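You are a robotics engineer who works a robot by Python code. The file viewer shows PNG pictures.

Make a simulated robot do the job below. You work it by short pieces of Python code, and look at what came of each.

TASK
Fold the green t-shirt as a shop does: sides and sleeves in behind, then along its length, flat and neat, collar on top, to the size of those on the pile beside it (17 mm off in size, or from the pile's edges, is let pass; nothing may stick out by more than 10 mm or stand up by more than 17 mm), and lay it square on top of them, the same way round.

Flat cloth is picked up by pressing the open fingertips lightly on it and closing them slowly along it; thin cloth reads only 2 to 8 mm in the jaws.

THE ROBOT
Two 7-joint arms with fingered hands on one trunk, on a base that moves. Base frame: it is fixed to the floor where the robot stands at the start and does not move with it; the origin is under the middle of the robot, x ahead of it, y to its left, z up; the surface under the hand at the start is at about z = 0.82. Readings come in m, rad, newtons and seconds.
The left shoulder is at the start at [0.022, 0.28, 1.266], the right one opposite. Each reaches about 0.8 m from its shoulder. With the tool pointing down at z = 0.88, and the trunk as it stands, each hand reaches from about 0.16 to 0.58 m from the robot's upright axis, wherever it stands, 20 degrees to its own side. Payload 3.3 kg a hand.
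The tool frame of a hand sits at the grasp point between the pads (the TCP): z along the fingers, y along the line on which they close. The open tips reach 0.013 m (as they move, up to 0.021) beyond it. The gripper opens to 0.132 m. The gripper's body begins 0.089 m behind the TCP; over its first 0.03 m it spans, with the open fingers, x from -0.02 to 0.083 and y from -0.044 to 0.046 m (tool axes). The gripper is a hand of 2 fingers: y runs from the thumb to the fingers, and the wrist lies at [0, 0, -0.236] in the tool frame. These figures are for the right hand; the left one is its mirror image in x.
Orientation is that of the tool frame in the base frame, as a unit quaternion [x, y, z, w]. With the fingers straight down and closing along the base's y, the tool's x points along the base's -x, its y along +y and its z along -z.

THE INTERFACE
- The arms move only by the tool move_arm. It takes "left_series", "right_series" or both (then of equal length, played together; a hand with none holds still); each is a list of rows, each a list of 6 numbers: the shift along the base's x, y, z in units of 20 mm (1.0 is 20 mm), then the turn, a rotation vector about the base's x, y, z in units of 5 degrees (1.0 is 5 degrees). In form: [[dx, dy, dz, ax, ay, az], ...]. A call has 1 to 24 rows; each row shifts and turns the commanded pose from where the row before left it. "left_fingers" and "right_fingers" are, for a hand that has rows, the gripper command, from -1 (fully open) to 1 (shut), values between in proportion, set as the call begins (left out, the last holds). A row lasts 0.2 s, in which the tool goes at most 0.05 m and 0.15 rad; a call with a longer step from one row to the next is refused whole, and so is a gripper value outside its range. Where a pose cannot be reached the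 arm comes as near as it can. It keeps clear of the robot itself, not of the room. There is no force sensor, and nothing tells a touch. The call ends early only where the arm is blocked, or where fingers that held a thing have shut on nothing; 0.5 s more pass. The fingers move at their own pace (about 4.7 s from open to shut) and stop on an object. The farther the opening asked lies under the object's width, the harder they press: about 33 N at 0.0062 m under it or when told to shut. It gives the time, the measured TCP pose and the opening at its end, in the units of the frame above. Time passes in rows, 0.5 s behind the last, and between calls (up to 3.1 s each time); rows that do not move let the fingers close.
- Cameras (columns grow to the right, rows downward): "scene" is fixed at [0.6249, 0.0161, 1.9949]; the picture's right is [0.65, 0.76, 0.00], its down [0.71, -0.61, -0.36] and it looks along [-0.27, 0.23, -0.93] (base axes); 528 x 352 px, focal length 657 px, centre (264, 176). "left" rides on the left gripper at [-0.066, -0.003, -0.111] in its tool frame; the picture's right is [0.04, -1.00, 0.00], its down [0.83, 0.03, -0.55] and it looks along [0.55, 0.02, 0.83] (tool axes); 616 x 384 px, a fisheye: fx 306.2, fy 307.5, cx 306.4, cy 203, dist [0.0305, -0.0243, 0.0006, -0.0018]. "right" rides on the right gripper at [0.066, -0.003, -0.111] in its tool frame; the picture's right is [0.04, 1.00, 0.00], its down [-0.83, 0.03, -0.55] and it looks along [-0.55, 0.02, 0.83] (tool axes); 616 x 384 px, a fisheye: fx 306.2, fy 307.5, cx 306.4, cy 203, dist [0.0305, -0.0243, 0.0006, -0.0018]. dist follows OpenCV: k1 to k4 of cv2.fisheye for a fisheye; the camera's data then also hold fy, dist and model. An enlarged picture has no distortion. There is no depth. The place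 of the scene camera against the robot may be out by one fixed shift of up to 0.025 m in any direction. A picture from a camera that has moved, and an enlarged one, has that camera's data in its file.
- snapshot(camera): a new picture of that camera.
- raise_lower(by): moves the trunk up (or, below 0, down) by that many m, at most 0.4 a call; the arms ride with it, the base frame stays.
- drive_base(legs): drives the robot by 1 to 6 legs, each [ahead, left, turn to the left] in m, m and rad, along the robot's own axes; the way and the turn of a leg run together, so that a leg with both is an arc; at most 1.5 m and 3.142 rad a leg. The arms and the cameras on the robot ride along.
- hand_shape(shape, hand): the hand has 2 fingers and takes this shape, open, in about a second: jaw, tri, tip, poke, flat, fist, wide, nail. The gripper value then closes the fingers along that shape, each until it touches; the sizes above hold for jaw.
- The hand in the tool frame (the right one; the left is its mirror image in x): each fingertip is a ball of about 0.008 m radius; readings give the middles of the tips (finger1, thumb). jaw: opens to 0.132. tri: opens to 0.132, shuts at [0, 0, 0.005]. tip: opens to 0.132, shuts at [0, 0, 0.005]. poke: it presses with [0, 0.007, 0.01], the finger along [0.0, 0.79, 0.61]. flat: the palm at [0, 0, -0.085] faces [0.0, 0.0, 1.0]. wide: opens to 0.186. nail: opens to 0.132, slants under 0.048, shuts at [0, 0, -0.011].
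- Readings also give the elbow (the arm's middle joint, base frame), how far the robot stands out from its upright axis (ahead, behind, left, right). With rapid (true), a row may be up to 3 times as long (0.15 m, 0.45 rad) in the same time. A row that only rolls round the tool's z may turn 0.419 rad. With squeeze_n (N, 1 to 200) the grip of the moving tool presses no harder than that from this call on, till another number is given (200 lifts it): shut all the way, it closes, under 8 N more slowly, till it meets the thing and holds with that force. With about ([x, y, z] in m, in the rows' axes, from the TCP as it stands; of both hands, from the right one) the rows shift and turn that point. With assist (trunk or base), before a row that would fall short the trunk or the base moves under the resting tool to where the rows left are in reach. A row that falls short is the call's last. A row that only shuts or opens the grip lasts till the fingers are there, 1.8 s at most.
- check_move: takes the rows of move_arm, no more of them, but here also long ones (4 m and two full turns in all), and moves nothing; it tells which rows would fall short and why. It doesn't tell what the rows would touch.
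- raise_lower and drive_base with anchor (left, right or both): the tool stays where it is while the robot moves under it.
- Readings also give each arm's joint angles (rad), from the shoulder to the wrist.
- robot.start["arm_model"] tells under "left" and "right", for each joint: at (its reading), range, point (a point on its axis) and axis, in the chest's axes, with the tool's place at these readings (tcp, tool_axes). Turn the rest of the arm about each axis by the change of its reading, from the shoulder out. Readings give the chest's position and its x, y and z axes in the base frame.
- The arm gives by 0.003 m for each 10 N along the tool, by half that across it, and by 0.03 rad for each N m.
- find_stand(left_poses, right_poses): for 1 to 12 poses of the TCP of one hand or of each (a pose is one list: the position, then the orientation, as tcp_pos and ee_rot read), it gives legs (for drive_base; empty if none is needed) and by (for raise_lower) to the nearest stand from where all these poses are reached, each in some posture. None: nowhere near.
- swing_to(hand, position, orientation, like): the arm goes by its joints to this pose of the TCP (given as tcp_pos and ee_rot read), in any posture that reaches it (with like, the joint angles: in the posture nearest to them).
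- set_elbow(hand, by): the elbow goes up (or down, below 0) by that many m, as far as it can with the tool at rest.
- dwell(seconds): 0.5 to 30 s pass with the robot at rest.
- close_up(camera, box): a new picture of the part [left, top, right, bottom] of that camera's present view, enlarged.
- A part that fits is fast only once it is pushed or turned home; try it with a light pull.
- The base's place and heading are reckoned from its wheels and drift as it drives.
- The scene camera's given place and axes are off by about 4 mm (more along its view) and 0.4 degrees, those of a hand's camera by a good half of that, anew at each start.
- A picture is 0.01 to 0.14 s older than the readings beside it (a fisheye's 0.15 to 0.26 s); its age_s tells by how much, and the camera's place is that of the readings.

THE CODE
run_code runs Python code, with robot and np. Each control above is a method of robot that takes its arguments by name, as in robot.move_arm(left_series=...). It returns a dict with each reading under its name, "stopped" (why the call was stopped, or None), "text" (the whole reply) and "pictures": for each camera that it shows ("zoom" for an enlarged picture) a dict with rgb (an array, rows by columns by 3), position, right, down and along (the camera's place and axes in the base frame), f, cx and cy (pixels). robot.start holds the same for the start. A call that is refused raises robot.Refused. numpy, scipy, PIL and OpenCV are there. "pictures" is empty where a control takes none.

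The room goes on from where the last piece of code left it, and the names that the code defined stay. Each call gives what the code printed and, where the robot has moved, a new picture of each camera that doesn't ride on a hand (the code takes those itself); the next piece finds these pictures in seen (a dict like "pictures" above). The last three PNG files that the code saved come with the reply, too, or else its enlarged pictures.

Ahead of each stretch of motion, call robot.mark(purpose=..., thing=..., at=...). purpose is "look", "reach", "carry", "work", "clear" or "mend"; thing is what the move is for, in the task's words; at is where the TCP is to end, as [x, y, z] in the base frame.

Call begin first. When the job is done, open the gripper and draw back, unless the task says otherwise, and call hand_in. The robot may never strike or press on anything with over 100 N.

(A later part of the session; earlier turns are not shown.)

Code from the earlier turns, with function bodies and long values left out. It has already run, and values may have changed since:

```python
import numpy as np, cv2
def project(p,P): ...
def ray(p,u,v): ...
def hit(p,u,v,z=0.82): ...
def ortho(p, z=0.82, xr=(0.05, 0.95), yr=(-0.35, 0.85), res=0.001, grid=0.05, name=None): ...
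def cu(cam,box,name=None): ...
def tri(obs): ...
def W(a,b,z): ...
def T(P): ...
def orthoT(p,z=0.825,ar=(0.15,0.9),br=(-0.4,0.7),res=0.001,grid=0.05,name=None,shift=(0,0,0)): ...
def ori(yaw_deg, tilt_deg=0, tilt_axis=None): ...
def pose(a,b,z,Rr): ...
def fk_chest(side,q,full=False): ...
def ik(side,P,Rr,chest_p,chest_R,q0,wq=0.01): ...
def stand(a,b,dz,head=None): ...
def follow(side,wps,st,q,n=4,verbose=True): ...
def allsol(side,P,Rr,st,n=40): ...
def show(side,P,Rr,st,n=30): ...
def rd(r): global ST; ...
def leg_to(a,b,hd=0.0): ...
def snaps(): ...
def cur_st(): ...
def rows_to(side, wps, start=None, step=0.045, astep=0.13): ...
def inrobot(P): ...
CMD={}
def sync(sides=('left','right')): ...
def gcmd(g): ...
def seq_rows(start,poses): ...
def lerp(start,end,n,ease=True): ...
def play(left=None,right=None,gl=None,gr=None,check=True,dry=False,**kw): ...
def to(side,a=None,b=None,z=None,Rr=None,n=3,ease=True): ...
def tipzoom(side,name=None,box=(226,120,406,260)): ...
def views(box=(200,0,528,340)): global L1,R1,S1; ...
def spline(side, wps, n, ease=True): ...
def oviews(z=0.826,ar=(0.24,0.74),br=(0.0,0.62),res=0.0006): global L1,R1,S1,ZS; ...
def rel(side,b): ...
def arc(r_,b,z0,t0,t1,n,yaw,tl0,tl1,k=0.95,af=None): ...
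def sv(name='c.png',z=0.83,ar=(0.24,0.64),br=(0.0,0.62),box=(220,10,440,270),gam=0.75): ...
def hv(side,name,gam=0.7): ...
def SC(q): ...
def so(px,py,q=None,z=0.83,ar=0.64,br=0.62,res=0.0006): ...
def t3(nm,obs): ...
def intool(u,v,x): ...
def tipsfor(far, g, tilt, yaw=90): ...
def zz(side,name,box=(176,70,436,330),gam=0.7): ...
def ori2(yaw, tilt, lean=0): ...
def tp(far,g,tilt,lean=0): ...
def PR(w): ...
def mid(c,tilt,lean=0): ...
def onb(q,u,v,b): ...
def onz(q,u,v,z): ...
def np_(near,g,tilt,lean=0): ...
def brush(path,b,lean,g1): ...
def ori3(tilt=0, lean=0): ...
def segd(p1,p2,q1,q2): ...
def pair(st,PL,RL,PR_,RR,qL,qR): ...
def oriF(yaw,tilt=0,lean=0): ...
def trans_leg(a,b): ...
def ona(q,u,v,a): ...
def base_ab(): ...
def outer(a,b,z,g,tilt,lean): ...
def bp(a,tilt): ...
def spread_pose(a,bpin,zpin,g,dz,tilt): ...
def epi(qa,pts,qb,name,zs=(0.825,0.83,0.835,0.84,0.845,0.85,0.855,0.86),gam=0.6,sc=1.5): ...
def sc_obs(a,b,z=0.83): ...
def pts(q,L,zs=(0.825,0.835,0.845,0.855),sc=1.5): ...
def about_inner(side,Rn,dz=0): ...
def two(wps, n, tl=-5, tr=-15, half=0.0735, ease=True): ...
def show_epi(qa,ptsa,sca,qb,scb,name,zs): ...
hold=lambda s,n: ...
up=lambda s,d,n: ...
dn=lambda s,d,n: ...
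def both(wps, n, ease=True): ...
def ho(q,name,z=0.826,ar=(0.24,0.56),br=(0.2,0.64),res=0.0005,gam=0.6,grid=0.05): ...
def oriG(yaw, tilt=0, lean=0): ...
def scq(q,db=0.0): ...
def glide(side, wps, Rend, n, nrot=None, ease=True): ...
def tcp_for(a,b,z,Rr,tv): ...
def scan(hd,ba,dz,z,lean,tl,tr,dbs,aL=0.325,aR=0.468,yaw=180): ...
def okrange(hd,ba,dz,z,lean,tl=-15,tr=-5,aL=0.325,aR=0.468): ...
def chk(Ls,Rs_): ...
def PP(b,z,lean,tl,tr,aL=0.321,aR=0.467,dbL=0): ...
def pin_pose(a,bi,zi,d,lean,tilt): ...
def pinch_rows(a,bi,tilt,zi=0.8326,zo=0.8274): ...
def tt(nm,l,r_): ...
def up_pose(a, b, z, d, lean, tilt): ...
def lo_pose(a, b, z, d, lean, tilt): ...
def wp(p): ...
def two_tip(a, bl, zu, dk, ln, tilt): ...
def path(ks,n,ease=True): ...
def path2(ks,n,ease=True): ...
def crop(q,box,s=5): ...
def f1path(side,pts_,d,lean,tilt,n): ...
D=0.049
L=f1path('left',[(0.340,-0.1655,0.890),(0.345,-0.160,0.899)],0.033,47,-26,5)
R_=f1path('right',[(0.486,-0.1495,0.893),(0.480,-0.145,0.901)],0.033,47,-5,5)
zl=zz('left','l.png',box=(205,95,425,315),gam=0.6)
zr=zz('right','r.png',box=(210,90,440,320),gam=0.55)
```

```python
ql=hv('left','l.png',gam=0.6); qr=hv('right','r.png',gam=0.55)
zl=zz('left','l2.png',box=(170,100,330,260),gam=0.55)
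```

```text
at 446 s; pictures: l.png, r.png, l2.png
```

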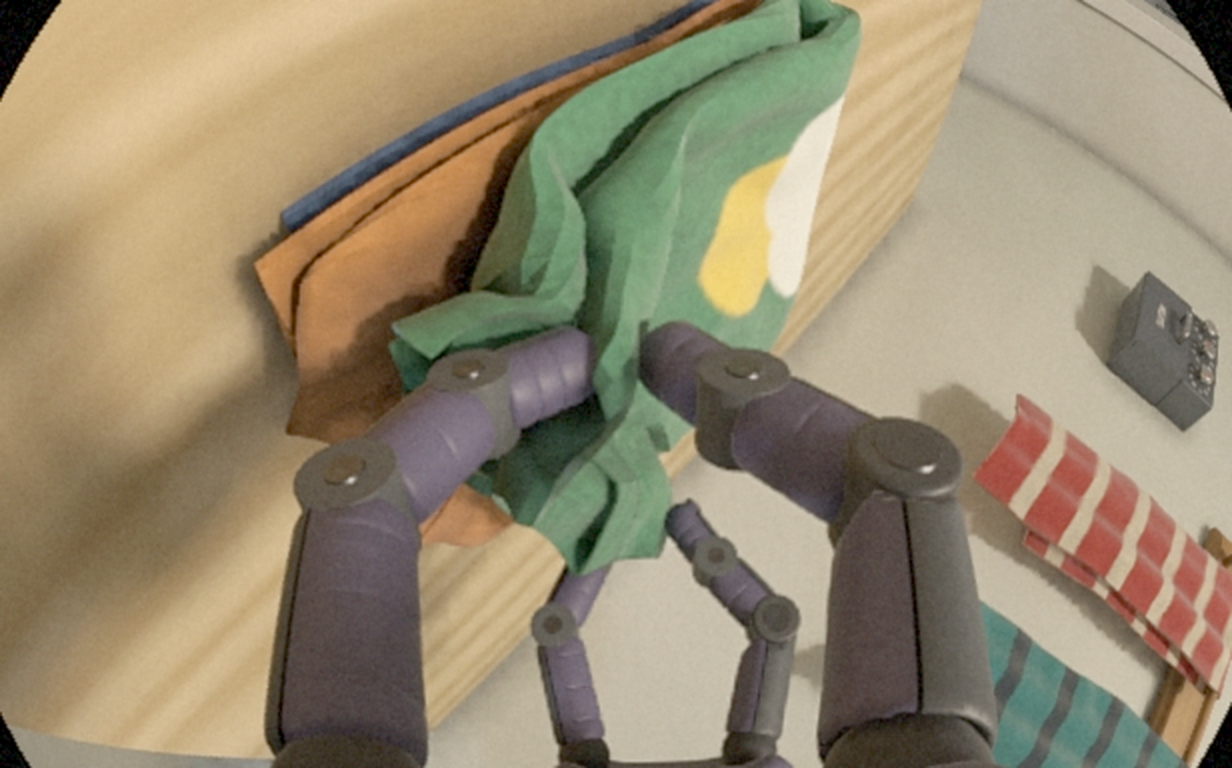

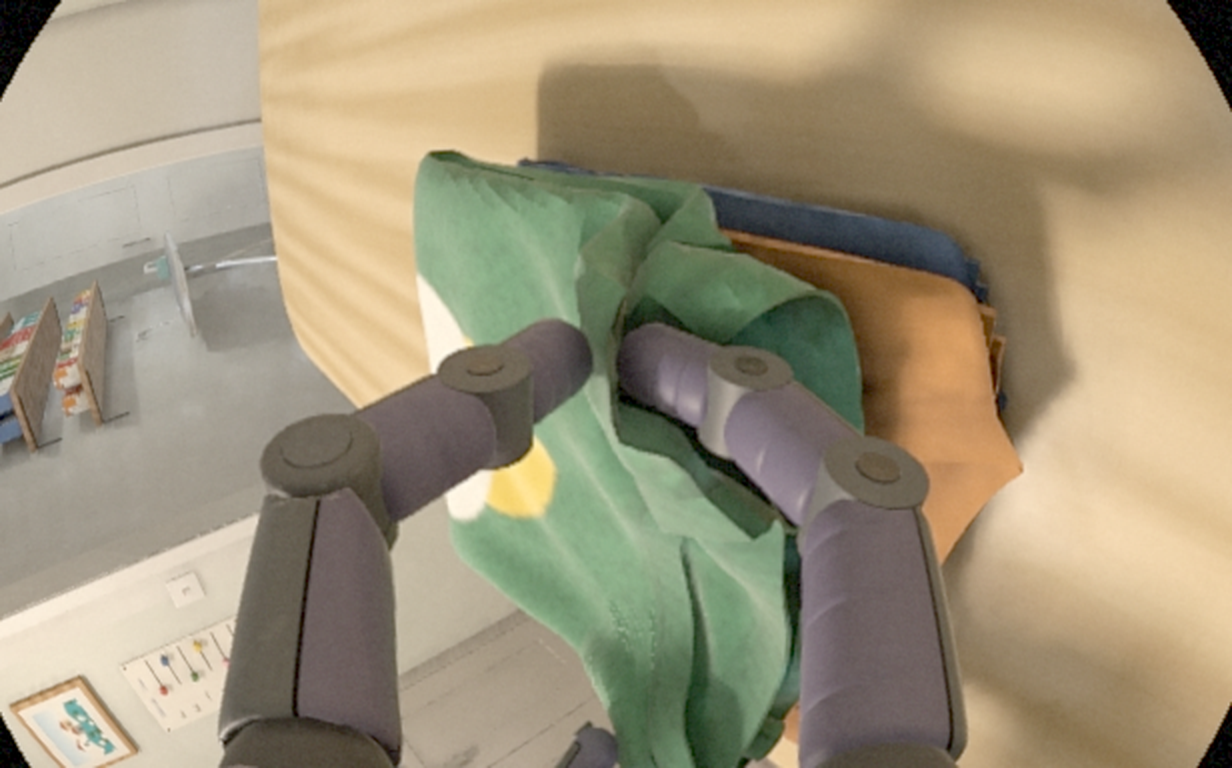

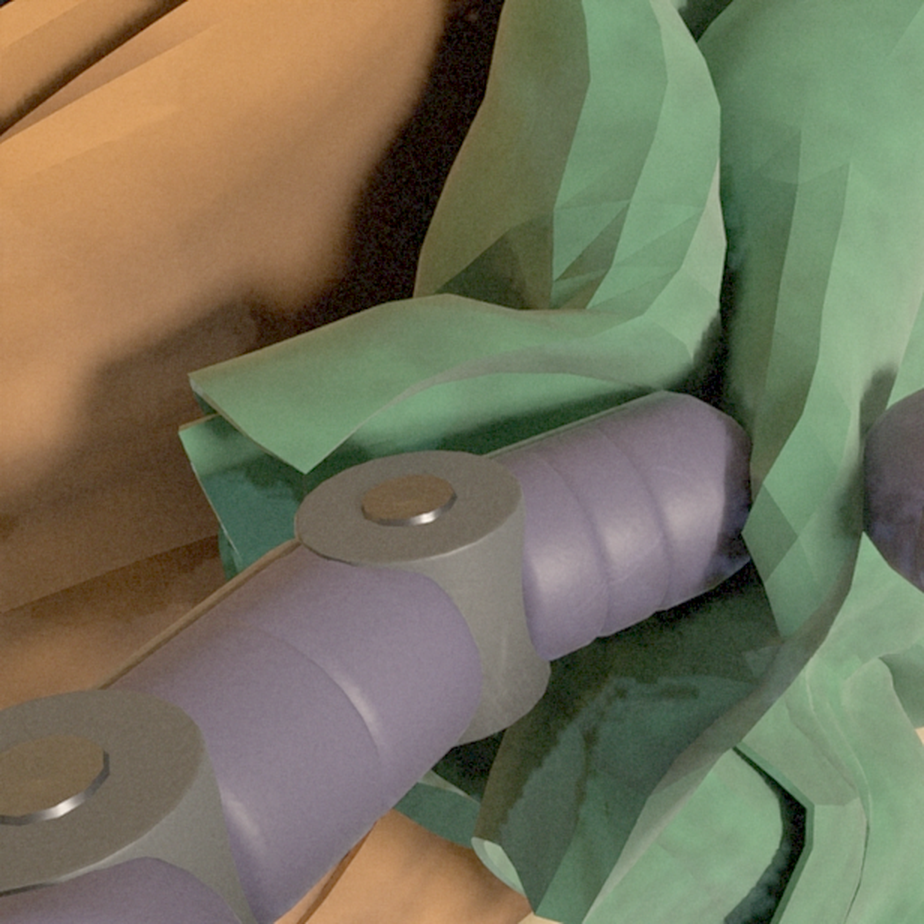

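```python
sync()
L=f1path('left',[(0.342,-0.164,0.890),(0.338,-0.171,0.878),(0.336,-0.180,0.8735)],0.02,44,-26,8)
R_=f1path('right',[(0.483,-0.148,0.893),(0.487,-0.155,0.881),(0.489,-0.164,0.8765)],0.02,43,-5,8)
robot.mark(purpose='mend',thing="green t-shirt's hem",at=[float(x) for x in R_[-1][0]])
play([CMD['left']]+L,[CMD['right']]+R_,gl=0.0,gr=0.0,squeeze_n=10)
sv('c.png',z=0.866,ar=(0.22,0.62),br=(-0.25,0.20),box=(110,130,340,352))
zl=zz('left','l.png',box=(195,85,425,315),gam=0.6)
zr=zz('right','r.png',box=(210,90,440,320),gam=0.55)
```

```text
left abz [ 0.334  -0.1756  0.8834] gap 0.007 z-> [ 0.44  0.63 -0.64] y-> [ 0.   -0.71 -0.7 ] q [ 1.    0.   -1.29  1.5  -0.95 -1.44 -0.51] elbow [-0.   -0.23  1.06]
right abz [ 0.4887 -0.1601  0.8868] gap 0.007 z-> [ 0.09  0.68 -0.73] y-> [ 0.   -0.73 -0.68] q [ 1.65  0.35 -2.12  1.44 -0.45 -0.35 -1.07] elbow [ 0.53 -0.53  1.21]
base [ 0.0696 -0.5965] head 57.17 chest [ 0.074 -0.592  1.21 ] t 448.3
  left meas-cmd [ 0.0002  0.0004 -0.0003] tips [[0.336, -0.1803, 0.8753], [0.3351, -0.168, 0.8873]] tool [[0.0007, 0.0091, 0.0031], [-0.0001, -0.0081, 0.0027]]
  right meas-cmd [ 0.0001 -0.     -0.0002] tips [[0.4893, -0.164, 0.8773], [0.4892, -0.1507, 0.8901]] tool [[0.0002, 0.0093, 0.0044], [0.0002, -0.0091, 0.004]]
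at 448 s; pictures: scene, c.png, l.png, r.png
```

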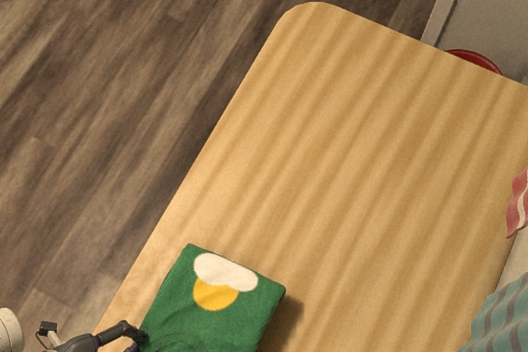

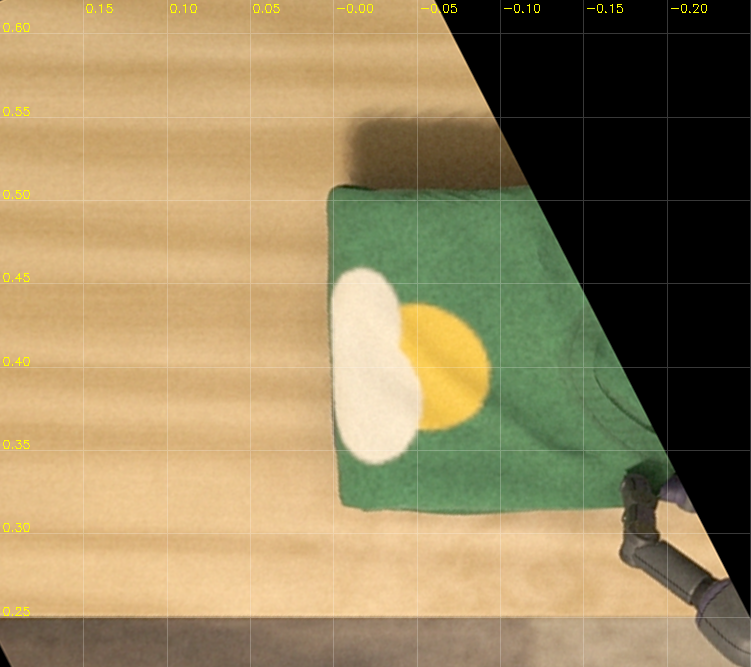

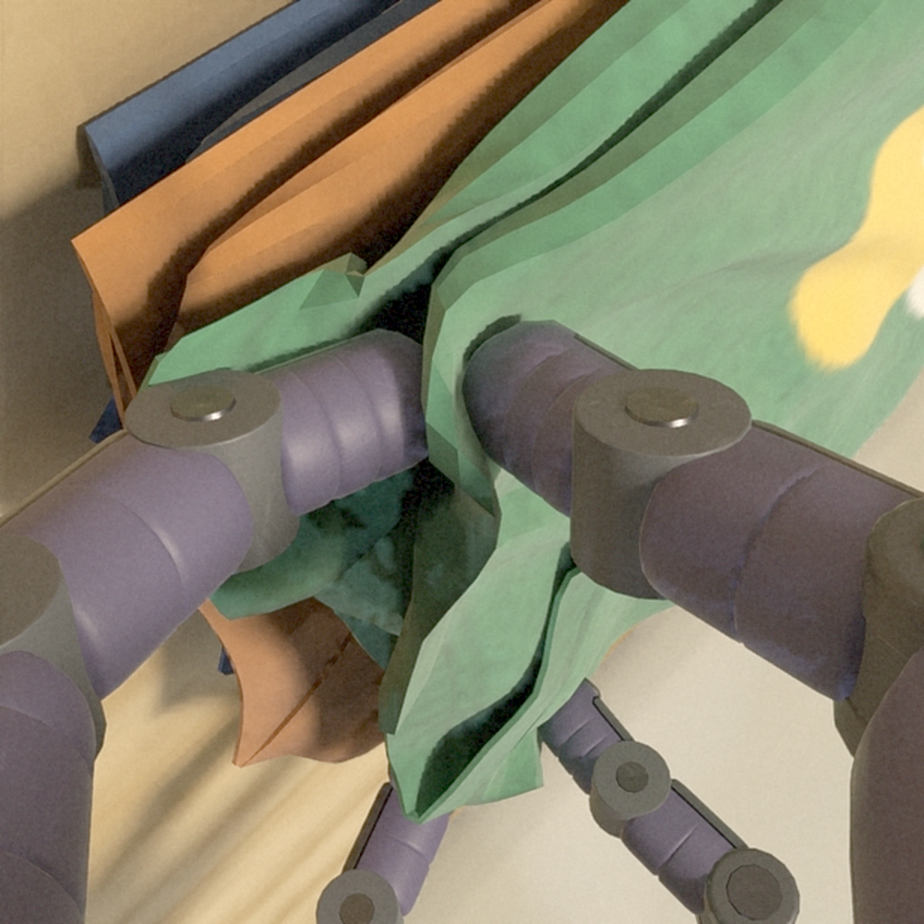

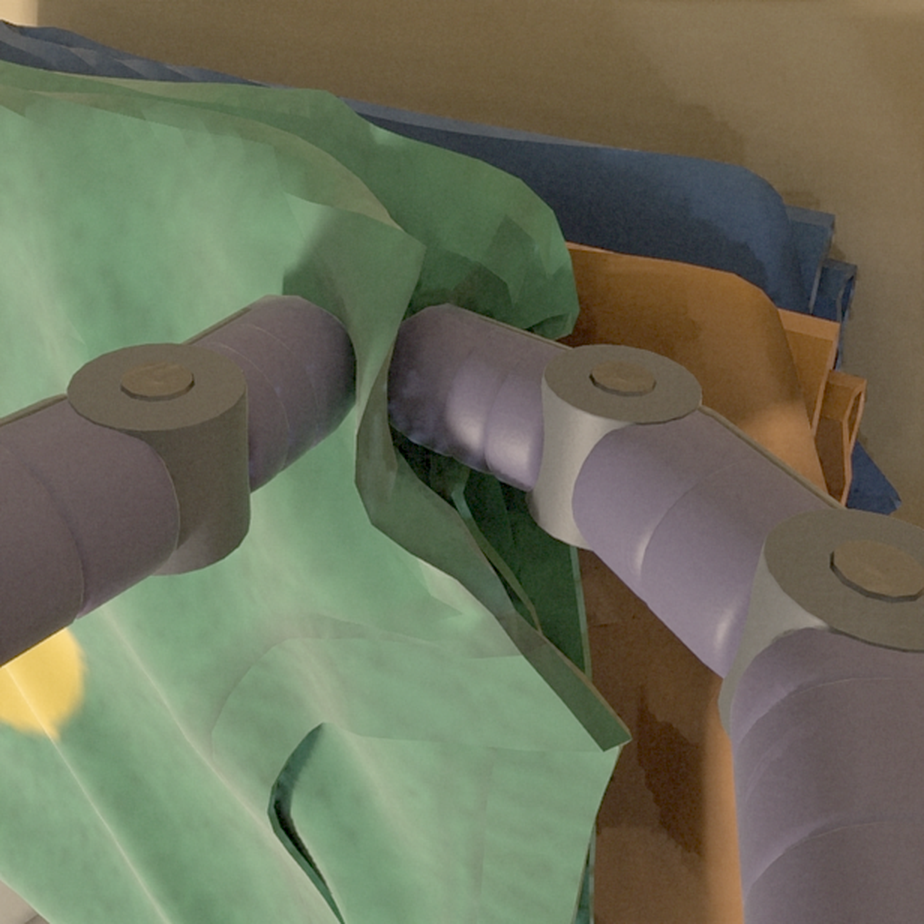

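```python
zr=zz('right','r.png',box=(280,100,390,210),gam=0.45)
zr2=zz('right','r2.png',box=(290,180,380,270),gam=0.4)
hv('right','r3.png')
```

```text
at 448 s; pictures: r.png, r2.png, r3.png
```

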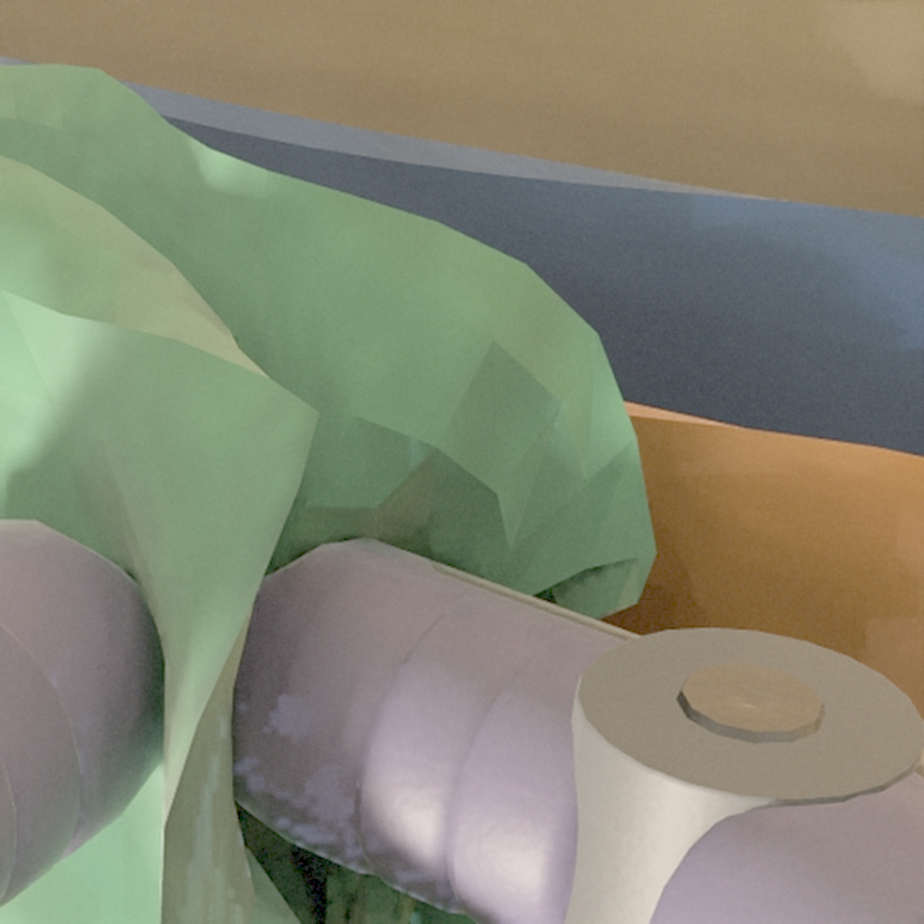

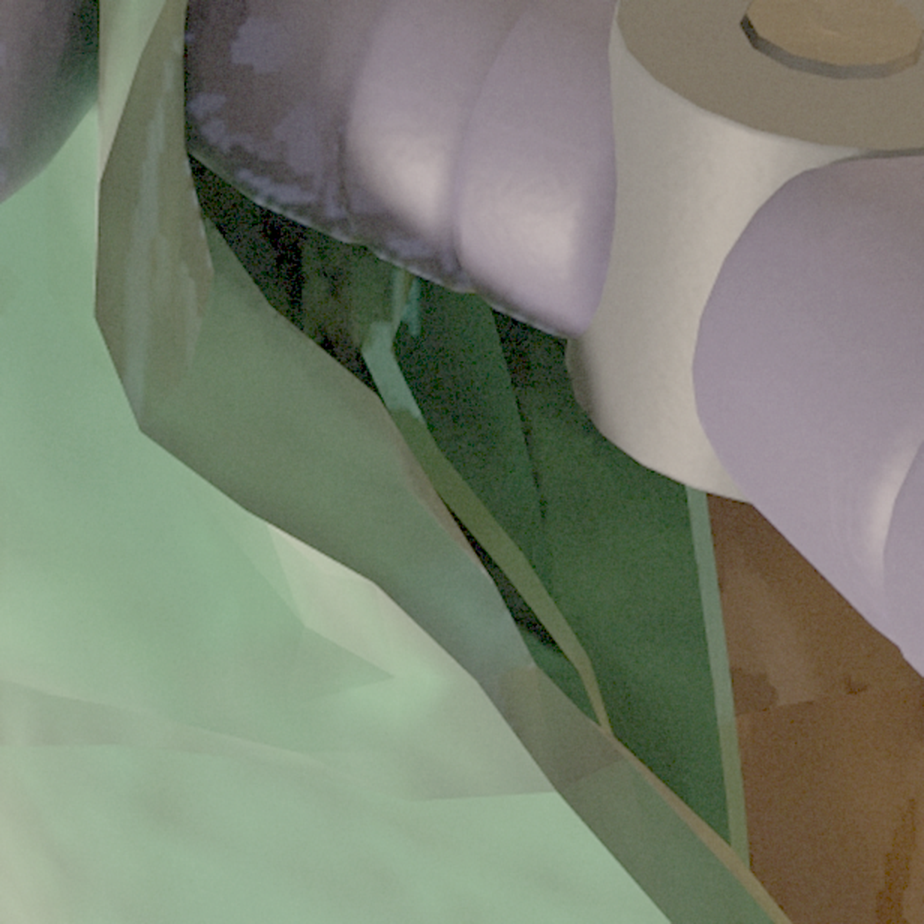

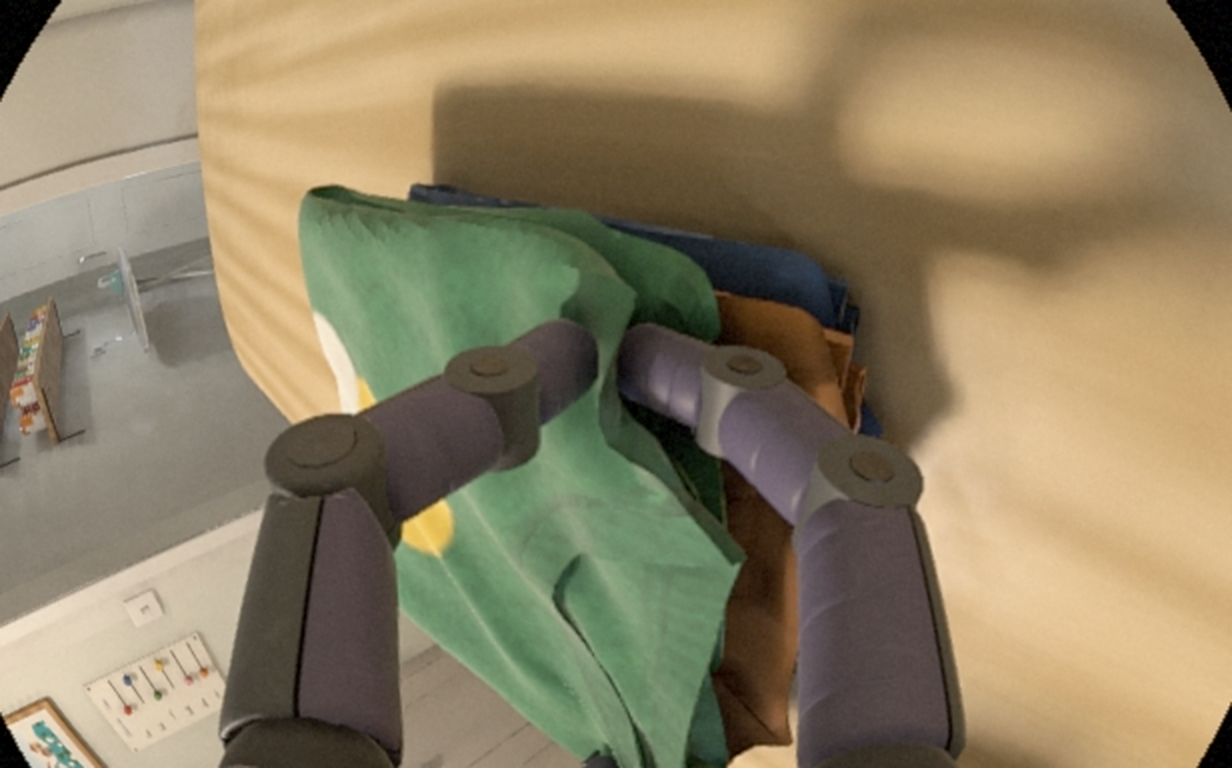

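```python
zr=zz('right','r.png',box=(210,90,440,320),gam=0.55)
tt('far tip',(418,820),(628,742))
tt('far shoulder',(540,787),(425,245))
print('far hem corner',[onz(zr,575/1.5,310/1.5,z).tolist() for z in (0.86,0.865,0.87,0.875)])
print('far hem mid',[onz(zr,583/1.5,600/1.5,z).tolist() for z in (0.855,0.86,0.865)])
print('near hem corner',[onz(zl,160/1.5,355/1.5,z).tolist() for z in (0.855,0.86,0.865,0.87)])
print('near hem flap',[onz(zl,220/1.5,612/1.5,z).tolist() for z in (0.855,0.86,0.865,0.87)])
print('near tip',[onz(zl,390/1.5,735/1.5,z).tolist() for z in (0.88,0.885,0.89,0.895)])
print('orange hem',[onz(zl,73/1.5,243/1.5,z).tolist() for z in (0.84,0.845)])
zr=zz('right','r.png',box=(270,264,390,384),gam=0.55)
```

```text
far tip [ 0.46   -0.1957  0.8863] [0.0023 0.0023]
far shoulder [ 0.5085 -0.1636  0.8908] [0.0041 0.0041]
far hem corner [[0.4951, -0.1684, 0.86], [0.4973, -0.1714, 0.865], [0.4994, -0.1744, 0.87], [0.5015, -0.1775, 0.875]]
far hem mid [[0.451, -0.1731, 0.855], [0.4549, -0.1758, 0.86], [0.4588, -0.1785, 0.865]]
near hem corner [[0.3294, -0.1932, 0.855], [0.323, -0.195, 0.86], [0.3166, -0.1968, 0.865], [0.3102, -0.1986, 0.87]]
near hem flap [[0.3913, -0.2011, 0.855], [0.3811, -0.2024, 0.86], [0.3709, -0.2038, 0.865], [0.3606, -0.2051, 0.87]]
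near tip [[0.4252, -0.1907, 0.88], [0.4074, -0.1935, 0.885], [0.3897, -0.1964, 0.89], [0.372, -0.1992, 0.895]]
orange hem [[0.3224, -0.1921, 0.84], [0.3174, -0.1937, 0.845]]
at 448 s; pictures: r.png
```

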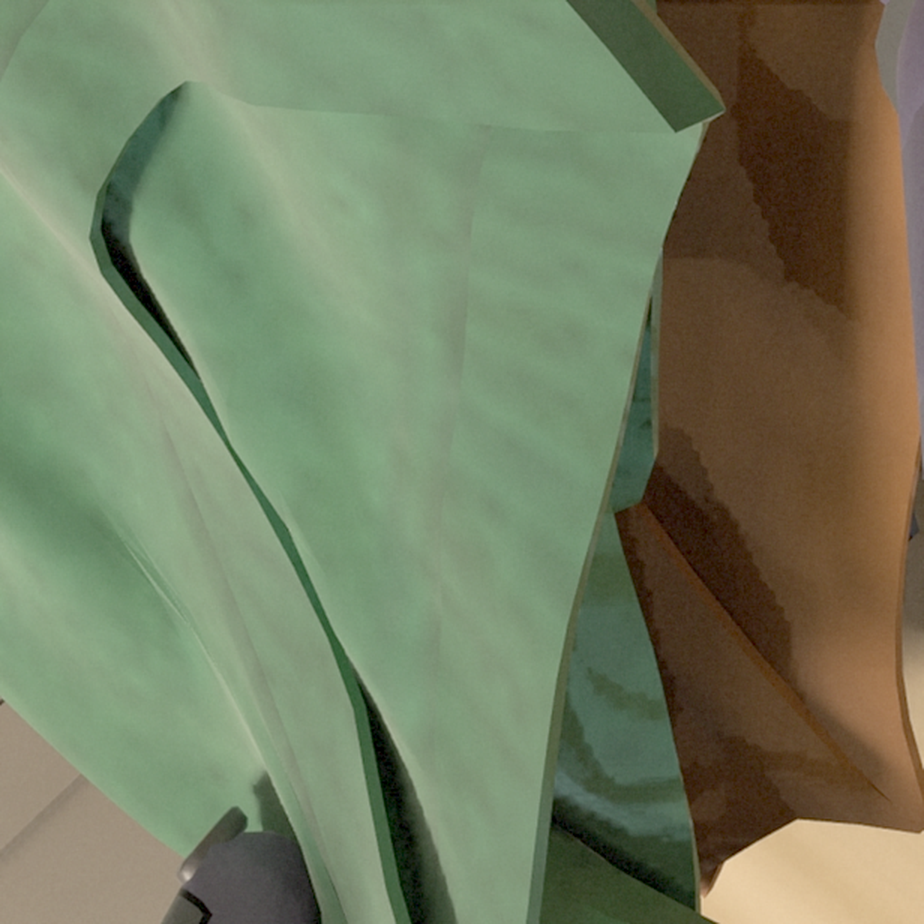

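```python
L=f1path('left',[(0.336,-0.180,0.881),(0.336,-0.186,0.884)],0.02,44,-26,6)
R_=f1path('right',[(0.4895,-0.167,0.881),(0.490,-0.177,0.884)],0.02,45,-5,6)
robot.mark(purpose='work',thing="green t-shirt's top half",at=[float(x) for x in R_[-1][0]])
play(L,R_)
sv('c.png',z=0.866,ar=(0.22,0.62),br=(-0.25,0.20),box=(110,130,340,352))
zl=zz('left','l.png',box=(195,85,425,315),gam=0.6)
zr=zz('right','r.png',box=(210,90,440,320),gam=0.5)
```

```text
left abz [ 0.3336 -0.182   0.8937] gap 0.007 z-> [ 0.44  0.63 -0.64] y-> [ 0.   -0.71 -0.7 ] q [ 0.96 -0.02 -1.21  1.52 -1.01 -1.5  -0.53] elbow [ 0.   -0.24  1.05]
right abz [ 0.4899 -0.1739  0.8944] gap 0.0067 z-> [ 0.09  0.7  -0.7 ] y-> [ 0.   -0.71 -0.71] q [ 1.67  0.41 -2.12  1.55 -0.42 -0.42 -1.08] elbow [ 0.55 -0.55  1.22]
base [ 0.0696 -0.5966] head 57.17 chest [ 0.074 -0.592  1.21 ] t 449.8
  left meas-cmd [-0.0002 -0.0001 -0.0005] tips [[0.3356, -0.1867, 0.8856], [0.3347, -0.1745, 0.8976]] tool [[0.0007, 0.0091, 0.0031], [-0.0001, -0.0081, 0.0027]]
  right meas-cmd [ 0.0003 -0.0004 -0.0002] tips [[0.4895, -0.1768, 0.8862], [0.4904, -0.1646, 0.898]] tool [[-0.0007, 0.0079, 0.0037], [0.0002, -0.0091, 0.004]]
at 450 s; pictures: scene, c.png, l.png, r.png
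```

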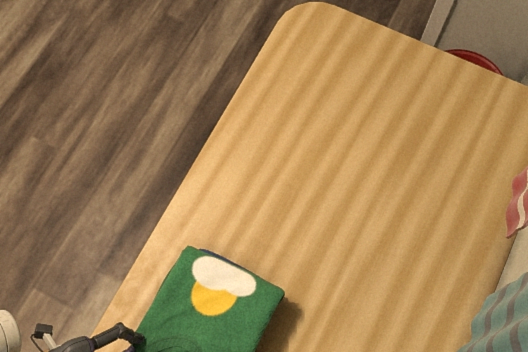

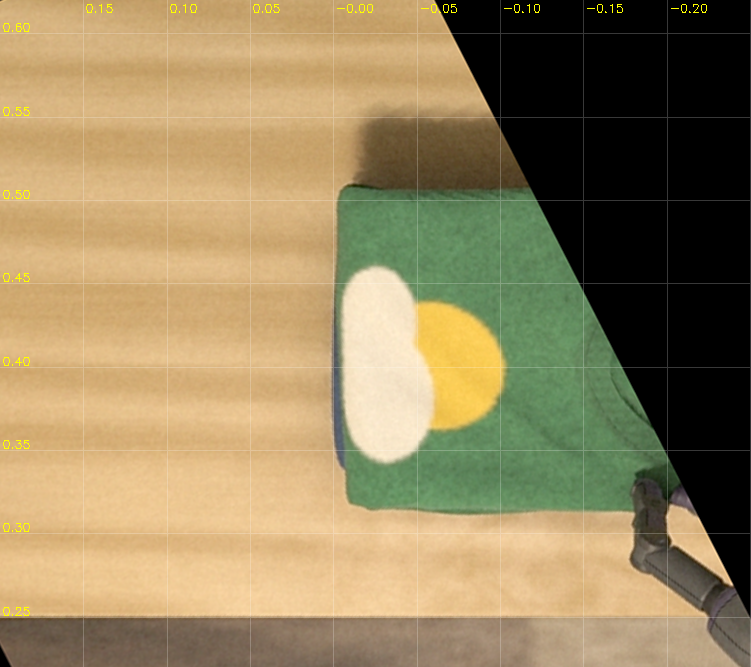

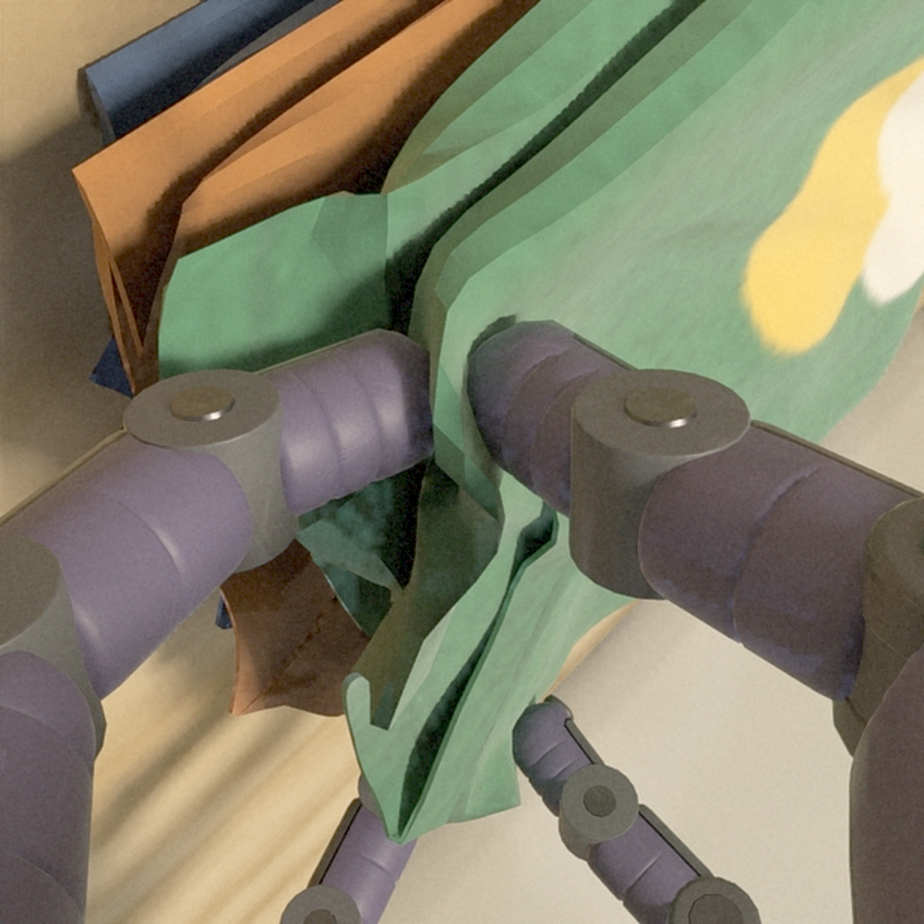

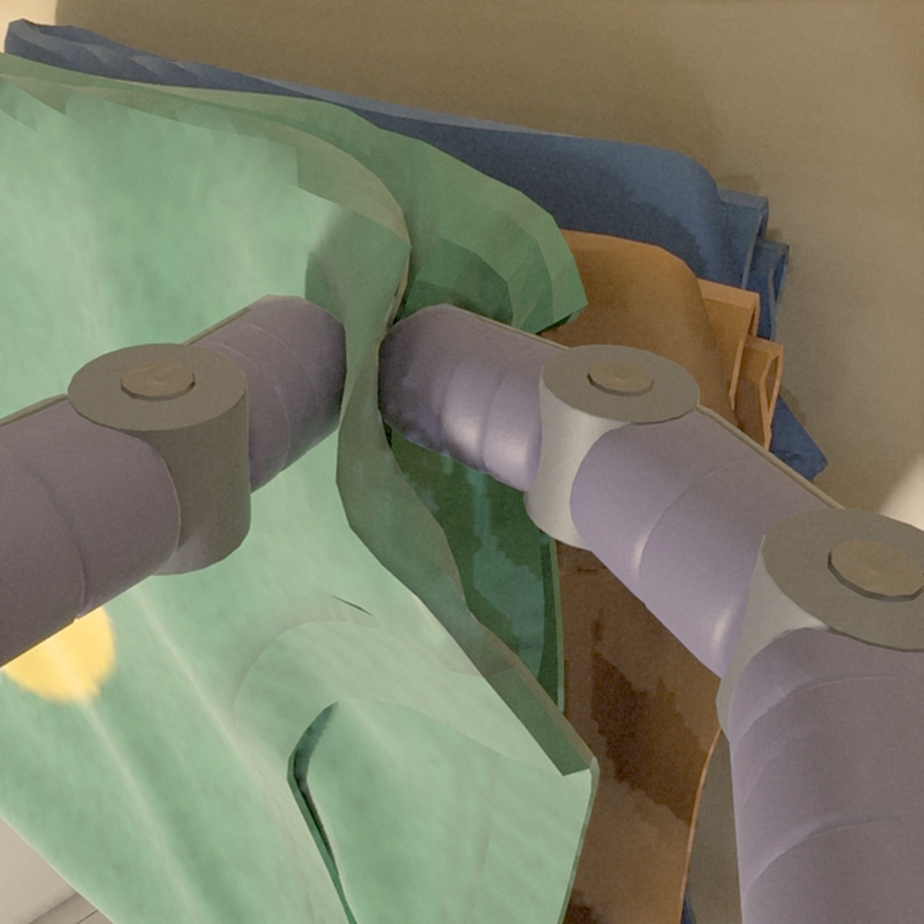

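```python
tt('far tip',(400,840),(595,765))
tt('far shoulder',(520,805),(410,245))
print('far hem corner',[onz(zr,587/1.5,303/1.5,z).tolist() for z in (0.86,0.865,0.87,0.875,0.88)])
print('far hem mid',[onz(zr,562/1.5,640/1.5,z).tolist() for z in (0.855,0.86,0.865)])
print('near hem corner',[onz(zl,180/1.5,257/1.5,z).tolist() for z in (0.855,0.86,0.865,0.87,0.875)])
print('near hem b',[onz(zl,160/1.5,340/1.5,z).tolist() for z in (0.855,0.86,0.865,0.87,0.875)])
print('near tip',[onz(zl,380/1.5,728/1.5,z).tolist() for z in (0.895,0.90,0.905,0.91)])
print('near shoulder',[onz(zl,497/1.5,515/1.5,z).tolist() for z in (0.895,0.90,0.905,0.91)])
print('orange hem',[onz(zl,73/1.5,172/1.5,z).tolist() for z in (0.84,0.845)])
print('orange far hem',[onz(zr,757/1.5,292/1.5,z).tolist() for z in (0.84,0.845)])
hv('left','l.png');hv('right','r.png')
```

```text
far tip [ 0.4592 -0.2076  0.8965] [0.0025 0.0025]
far shoulder [ 0.5098 -0.1763  0.8997] [0.0043 0.0043]
far hem corner [[0.4946, -0.178, 0.86], [0.4967, -0.1812, 0.865], [0.4988, -0.1844, 0.87], [0.501, -0.1876, 0.875], [0.5031, -0.1908, 0.88]]
far hem mid [[0.4372, -0.1788, 0.855], [0.4416, -0.1818, 0.86], [0.4459, -0.1849, 0.865]]
near hem corner [[0.329, -0.1884, 0.855], [0.3234, -0.1907, 0.86], [0.3177, -0.1929, 0.865], [0.312, -0.1951, 0.87], [0.3063, -0.1973, 0.875]]
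near hem b [[0.3395, -0.195, 0.855], [0.3333, -0.1969, 0.86], [0.327, -0.1987, 0.865], [0.3207, -0.2006, 0.87], [0.3145, -0.2024, 0.875]]
near tip [[0.4004, -0.2012, 0.895], [0.3834, -0.2039, 0.9], [0.3664, -0.2066, 0.905], [0.3493, -0.2093, 0.91]]
near shoulder [[0.3651, -0.1738, 0.895], [0.3515, -0.1791, 0.9], [0.3379, -0.1845, 0.905], [0.3243, -0.1898, 0.91]]
orange hem [[0.3227, -0.1913, 0.84], [0.3181, -0.1931, 0.845]]
orange far hem [[0.4955, -0.1915, 0.84], [0.4972, -0.1938, 0.845]]
at 450 s; pictures: l.png, r.png
```

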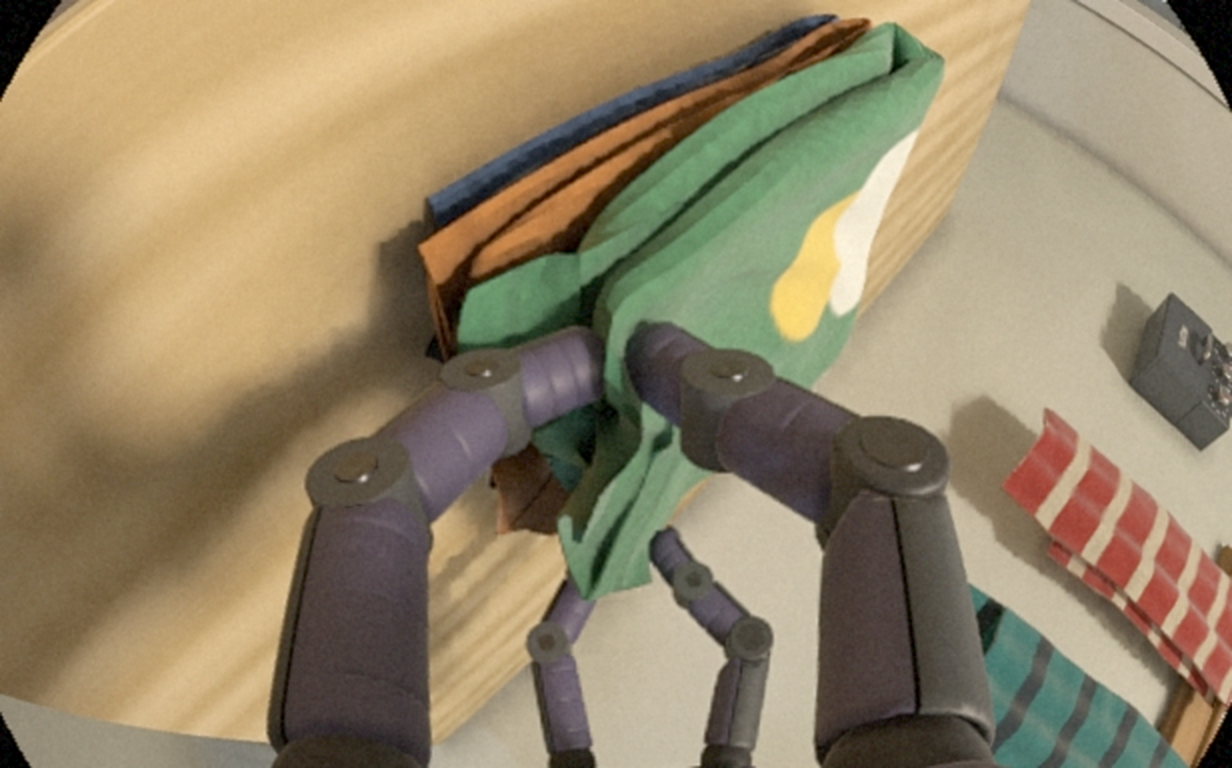

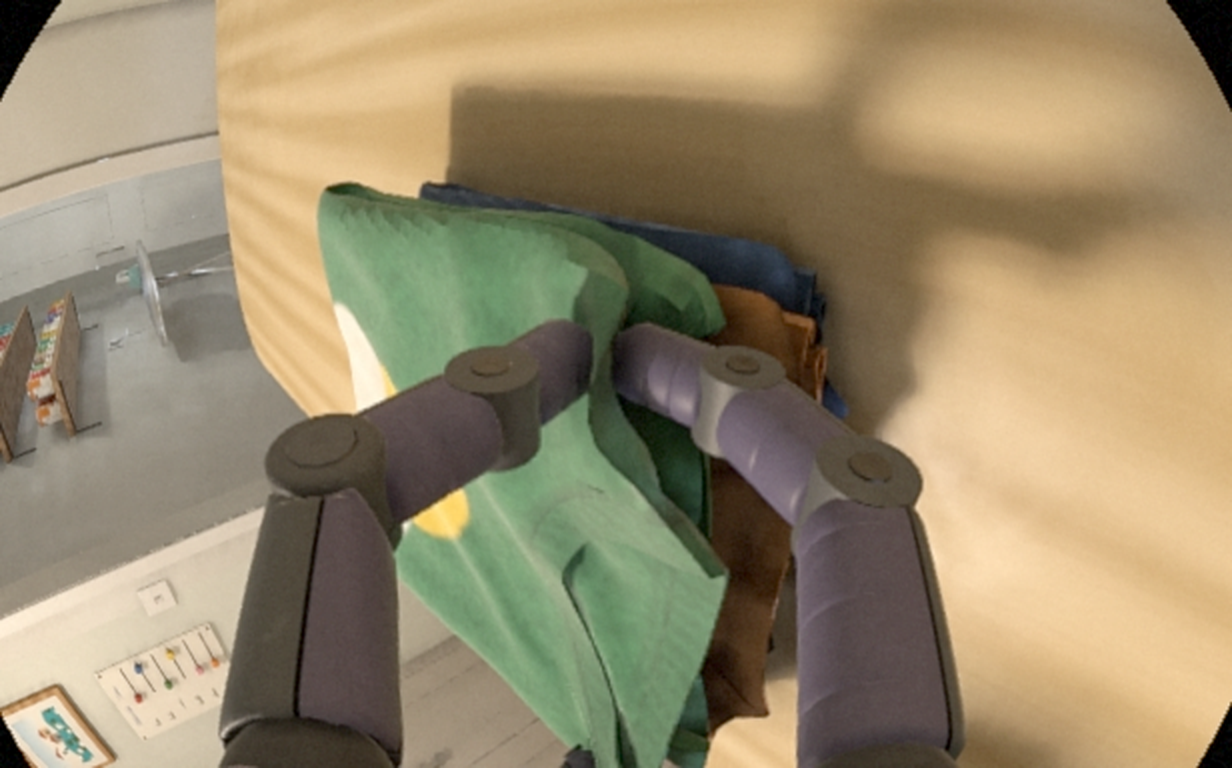

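```python
sync()
tl=T(CMD['left'][0]); tr=T(CMD['right'][0])
RL=CMD['left'][1]; RR=CMD['right'][1]
dy=np.array([0,0.71,0.70])*0.007
l1=tl+dy; r1=tr+dy
L=lerp(CMD['left'],(W(*l1),RL),3,ease=False); R_=lerp(CMD['right'],(W(*r1),RR),3,ease=False)
l2=l1+np.array([-0.022,-0.034,0.0]); r2=r1+np.array([0.016,-0.038,0.0])
L+=lerp(L[-1],(W(*l2),RL),6); R_+=lerp(R_[-1],(W(*r2),RR),6)
robot.mark(purpose='clear',thing='green t-shirt',at=[float(x) for x in R_[-1][0]])
play(L,R_,gl=0.022,gr=0.022)
sv('c.png',z=0.866,ar=(0.22,0.62),br=(-0.25,0.20),box=(110,130,340,352))
zl=zz('left','l.png',box=(225,95,425,295),gam=0.6)
zr=zz('right','r.png',box=(180,124,440,384),gam=0.55)
```

```text
left abz [ 0.3117 -0.2108  0.899 ] gap 0.0223 z-> [ 0.43  0.63 -0.64] y-> [-0.   -0.71 -0.7 ] q [ 0.78 -0.04 -1.06  1.67 -1.1  -1.69 -0.6 ] elbow [-0.01 -0.27  1.01]
right abz [ 0.5059 -0.2066  0.8992] gap 0.0228 z-> [ 0.09  0.7  -0.7 ] y-> [ 0.   -0.71 -0.71] q [ 1.7   0.54 -2.14  1.68 -0.4  -0.45 -1.12] elbow [ 0.57 -0.58  1.22]
base [ 0.0696 -0.5965] head 57.17 chest [ 0.074 -0.592  1.21 ] t 452.2
  left meas-cmd [0.0001 0.0002 0.0004] tips [[0.3135, -0.2209, 0.883], [0.3138, -0.1927, 0.9102]] tool [[-0.0003, 0.0184, 0.0047], [-0.0001, -0.0208, 0.0051]]
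  right meas-cmd [ 0.0001  0.0003 -0.0001] tips [[0.5065, -0.2166, 0.8823], [0.5068, -0.1894, 0.9103]] tool [[0.0001, 0.019, 0.0049], [0.0005, -0.02, 0.0044]]
at 452 s; pictures: scene, c.png, l.png, r.png
```

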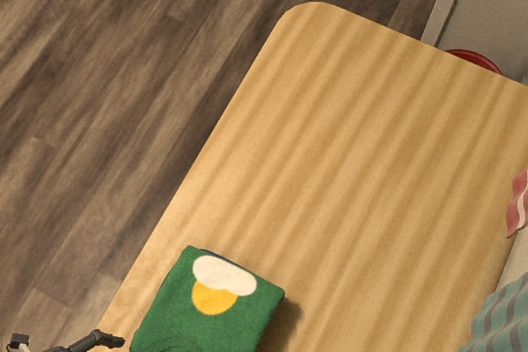

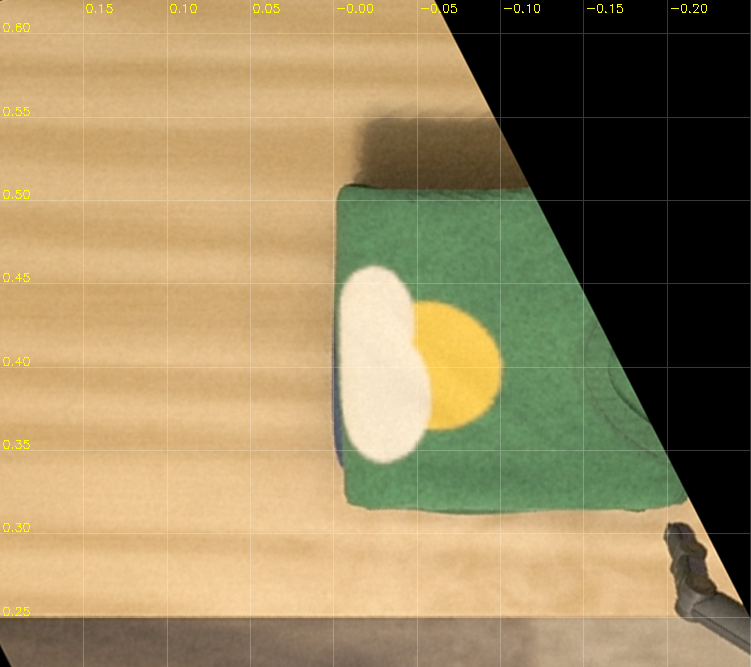

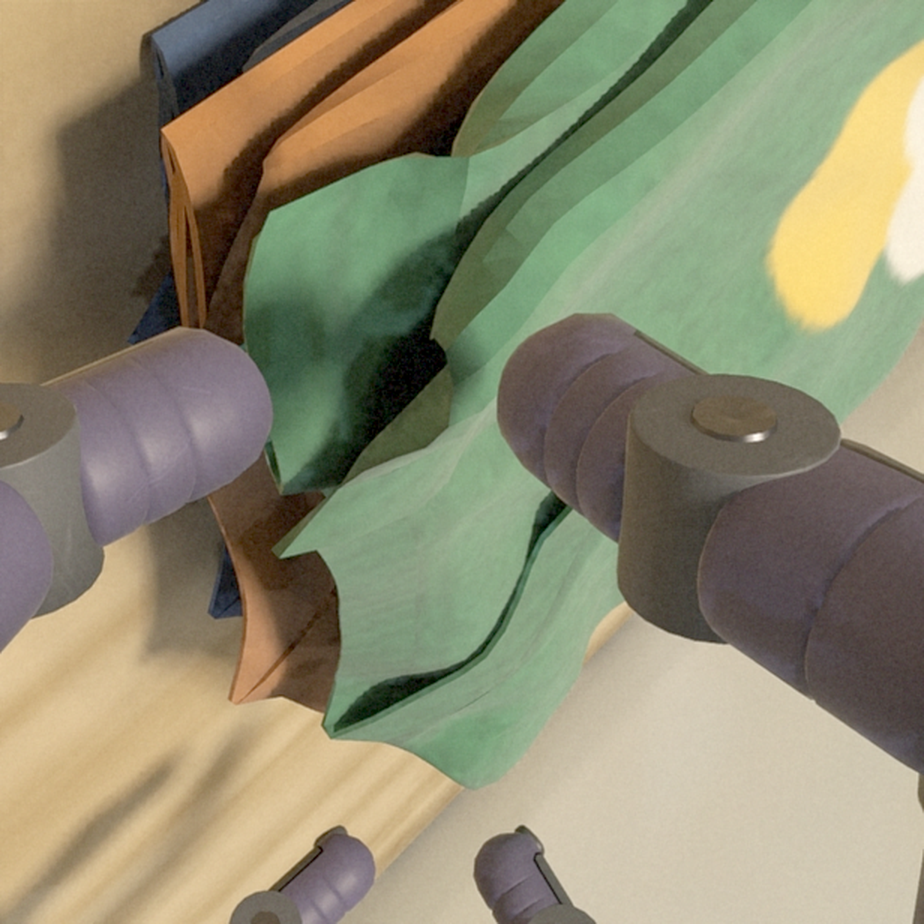

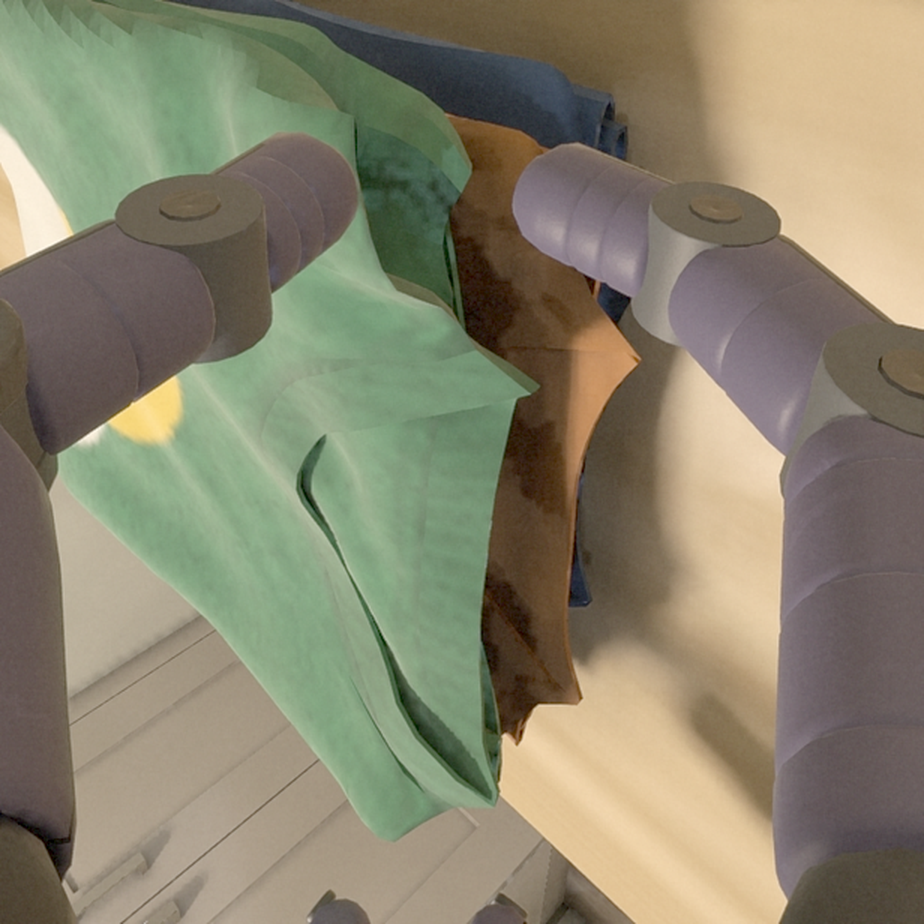

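```python
tt('near tip',(277,555),(493,803))
tt('far tip',(327,732),(535,390))
tt('near shoulder',(450,420),(392,840))
tt('far shoulder',(475,788),(353,120))
tt('near hem flap',(283,493),(500,740))
print('near hem corner',[onz(zl,270/1.5,212/1.5,z).tolist() for z in (0.86,0.865,0.87)])
print('far hem corner',[onz(zr,470/1.5,168/1.5,z).tolist() for z in (0.86,0.865,0.87,0.875)])
ql=hv('left','l.png');qr=hv('right','r.png')
```

```text
near tip [ 0.3554 -0.213   0.8817] [0.0006 0.0006]
far tip [ 0.4607 -0.2031  0.8705] [0.0012 0.0012]
near shoulder [ 0.3313 -0.1935  0.8945] [0.0004 0.0004]
far shoulder [ 0.5109 -0.1764  0.8912] [0.0004 0.0004]
near hem flap [ 0.3602 -0.2049  0.8722] [0.0016 0.0016]
near hem corner [[0.3247, -0.1889, 0.86], [0.3182, -0.1927, 0.865], [0.3116, -0.1964, 0.87]]
far hem corner [[0.494, -0.1754, 0.86], [0.4967, -0.1799, 0.865], [0.4994, -0.1844, 0.87], [0.5021, -0.189, 0.875]]
at 452 s; pictures: l.png, r.png
```

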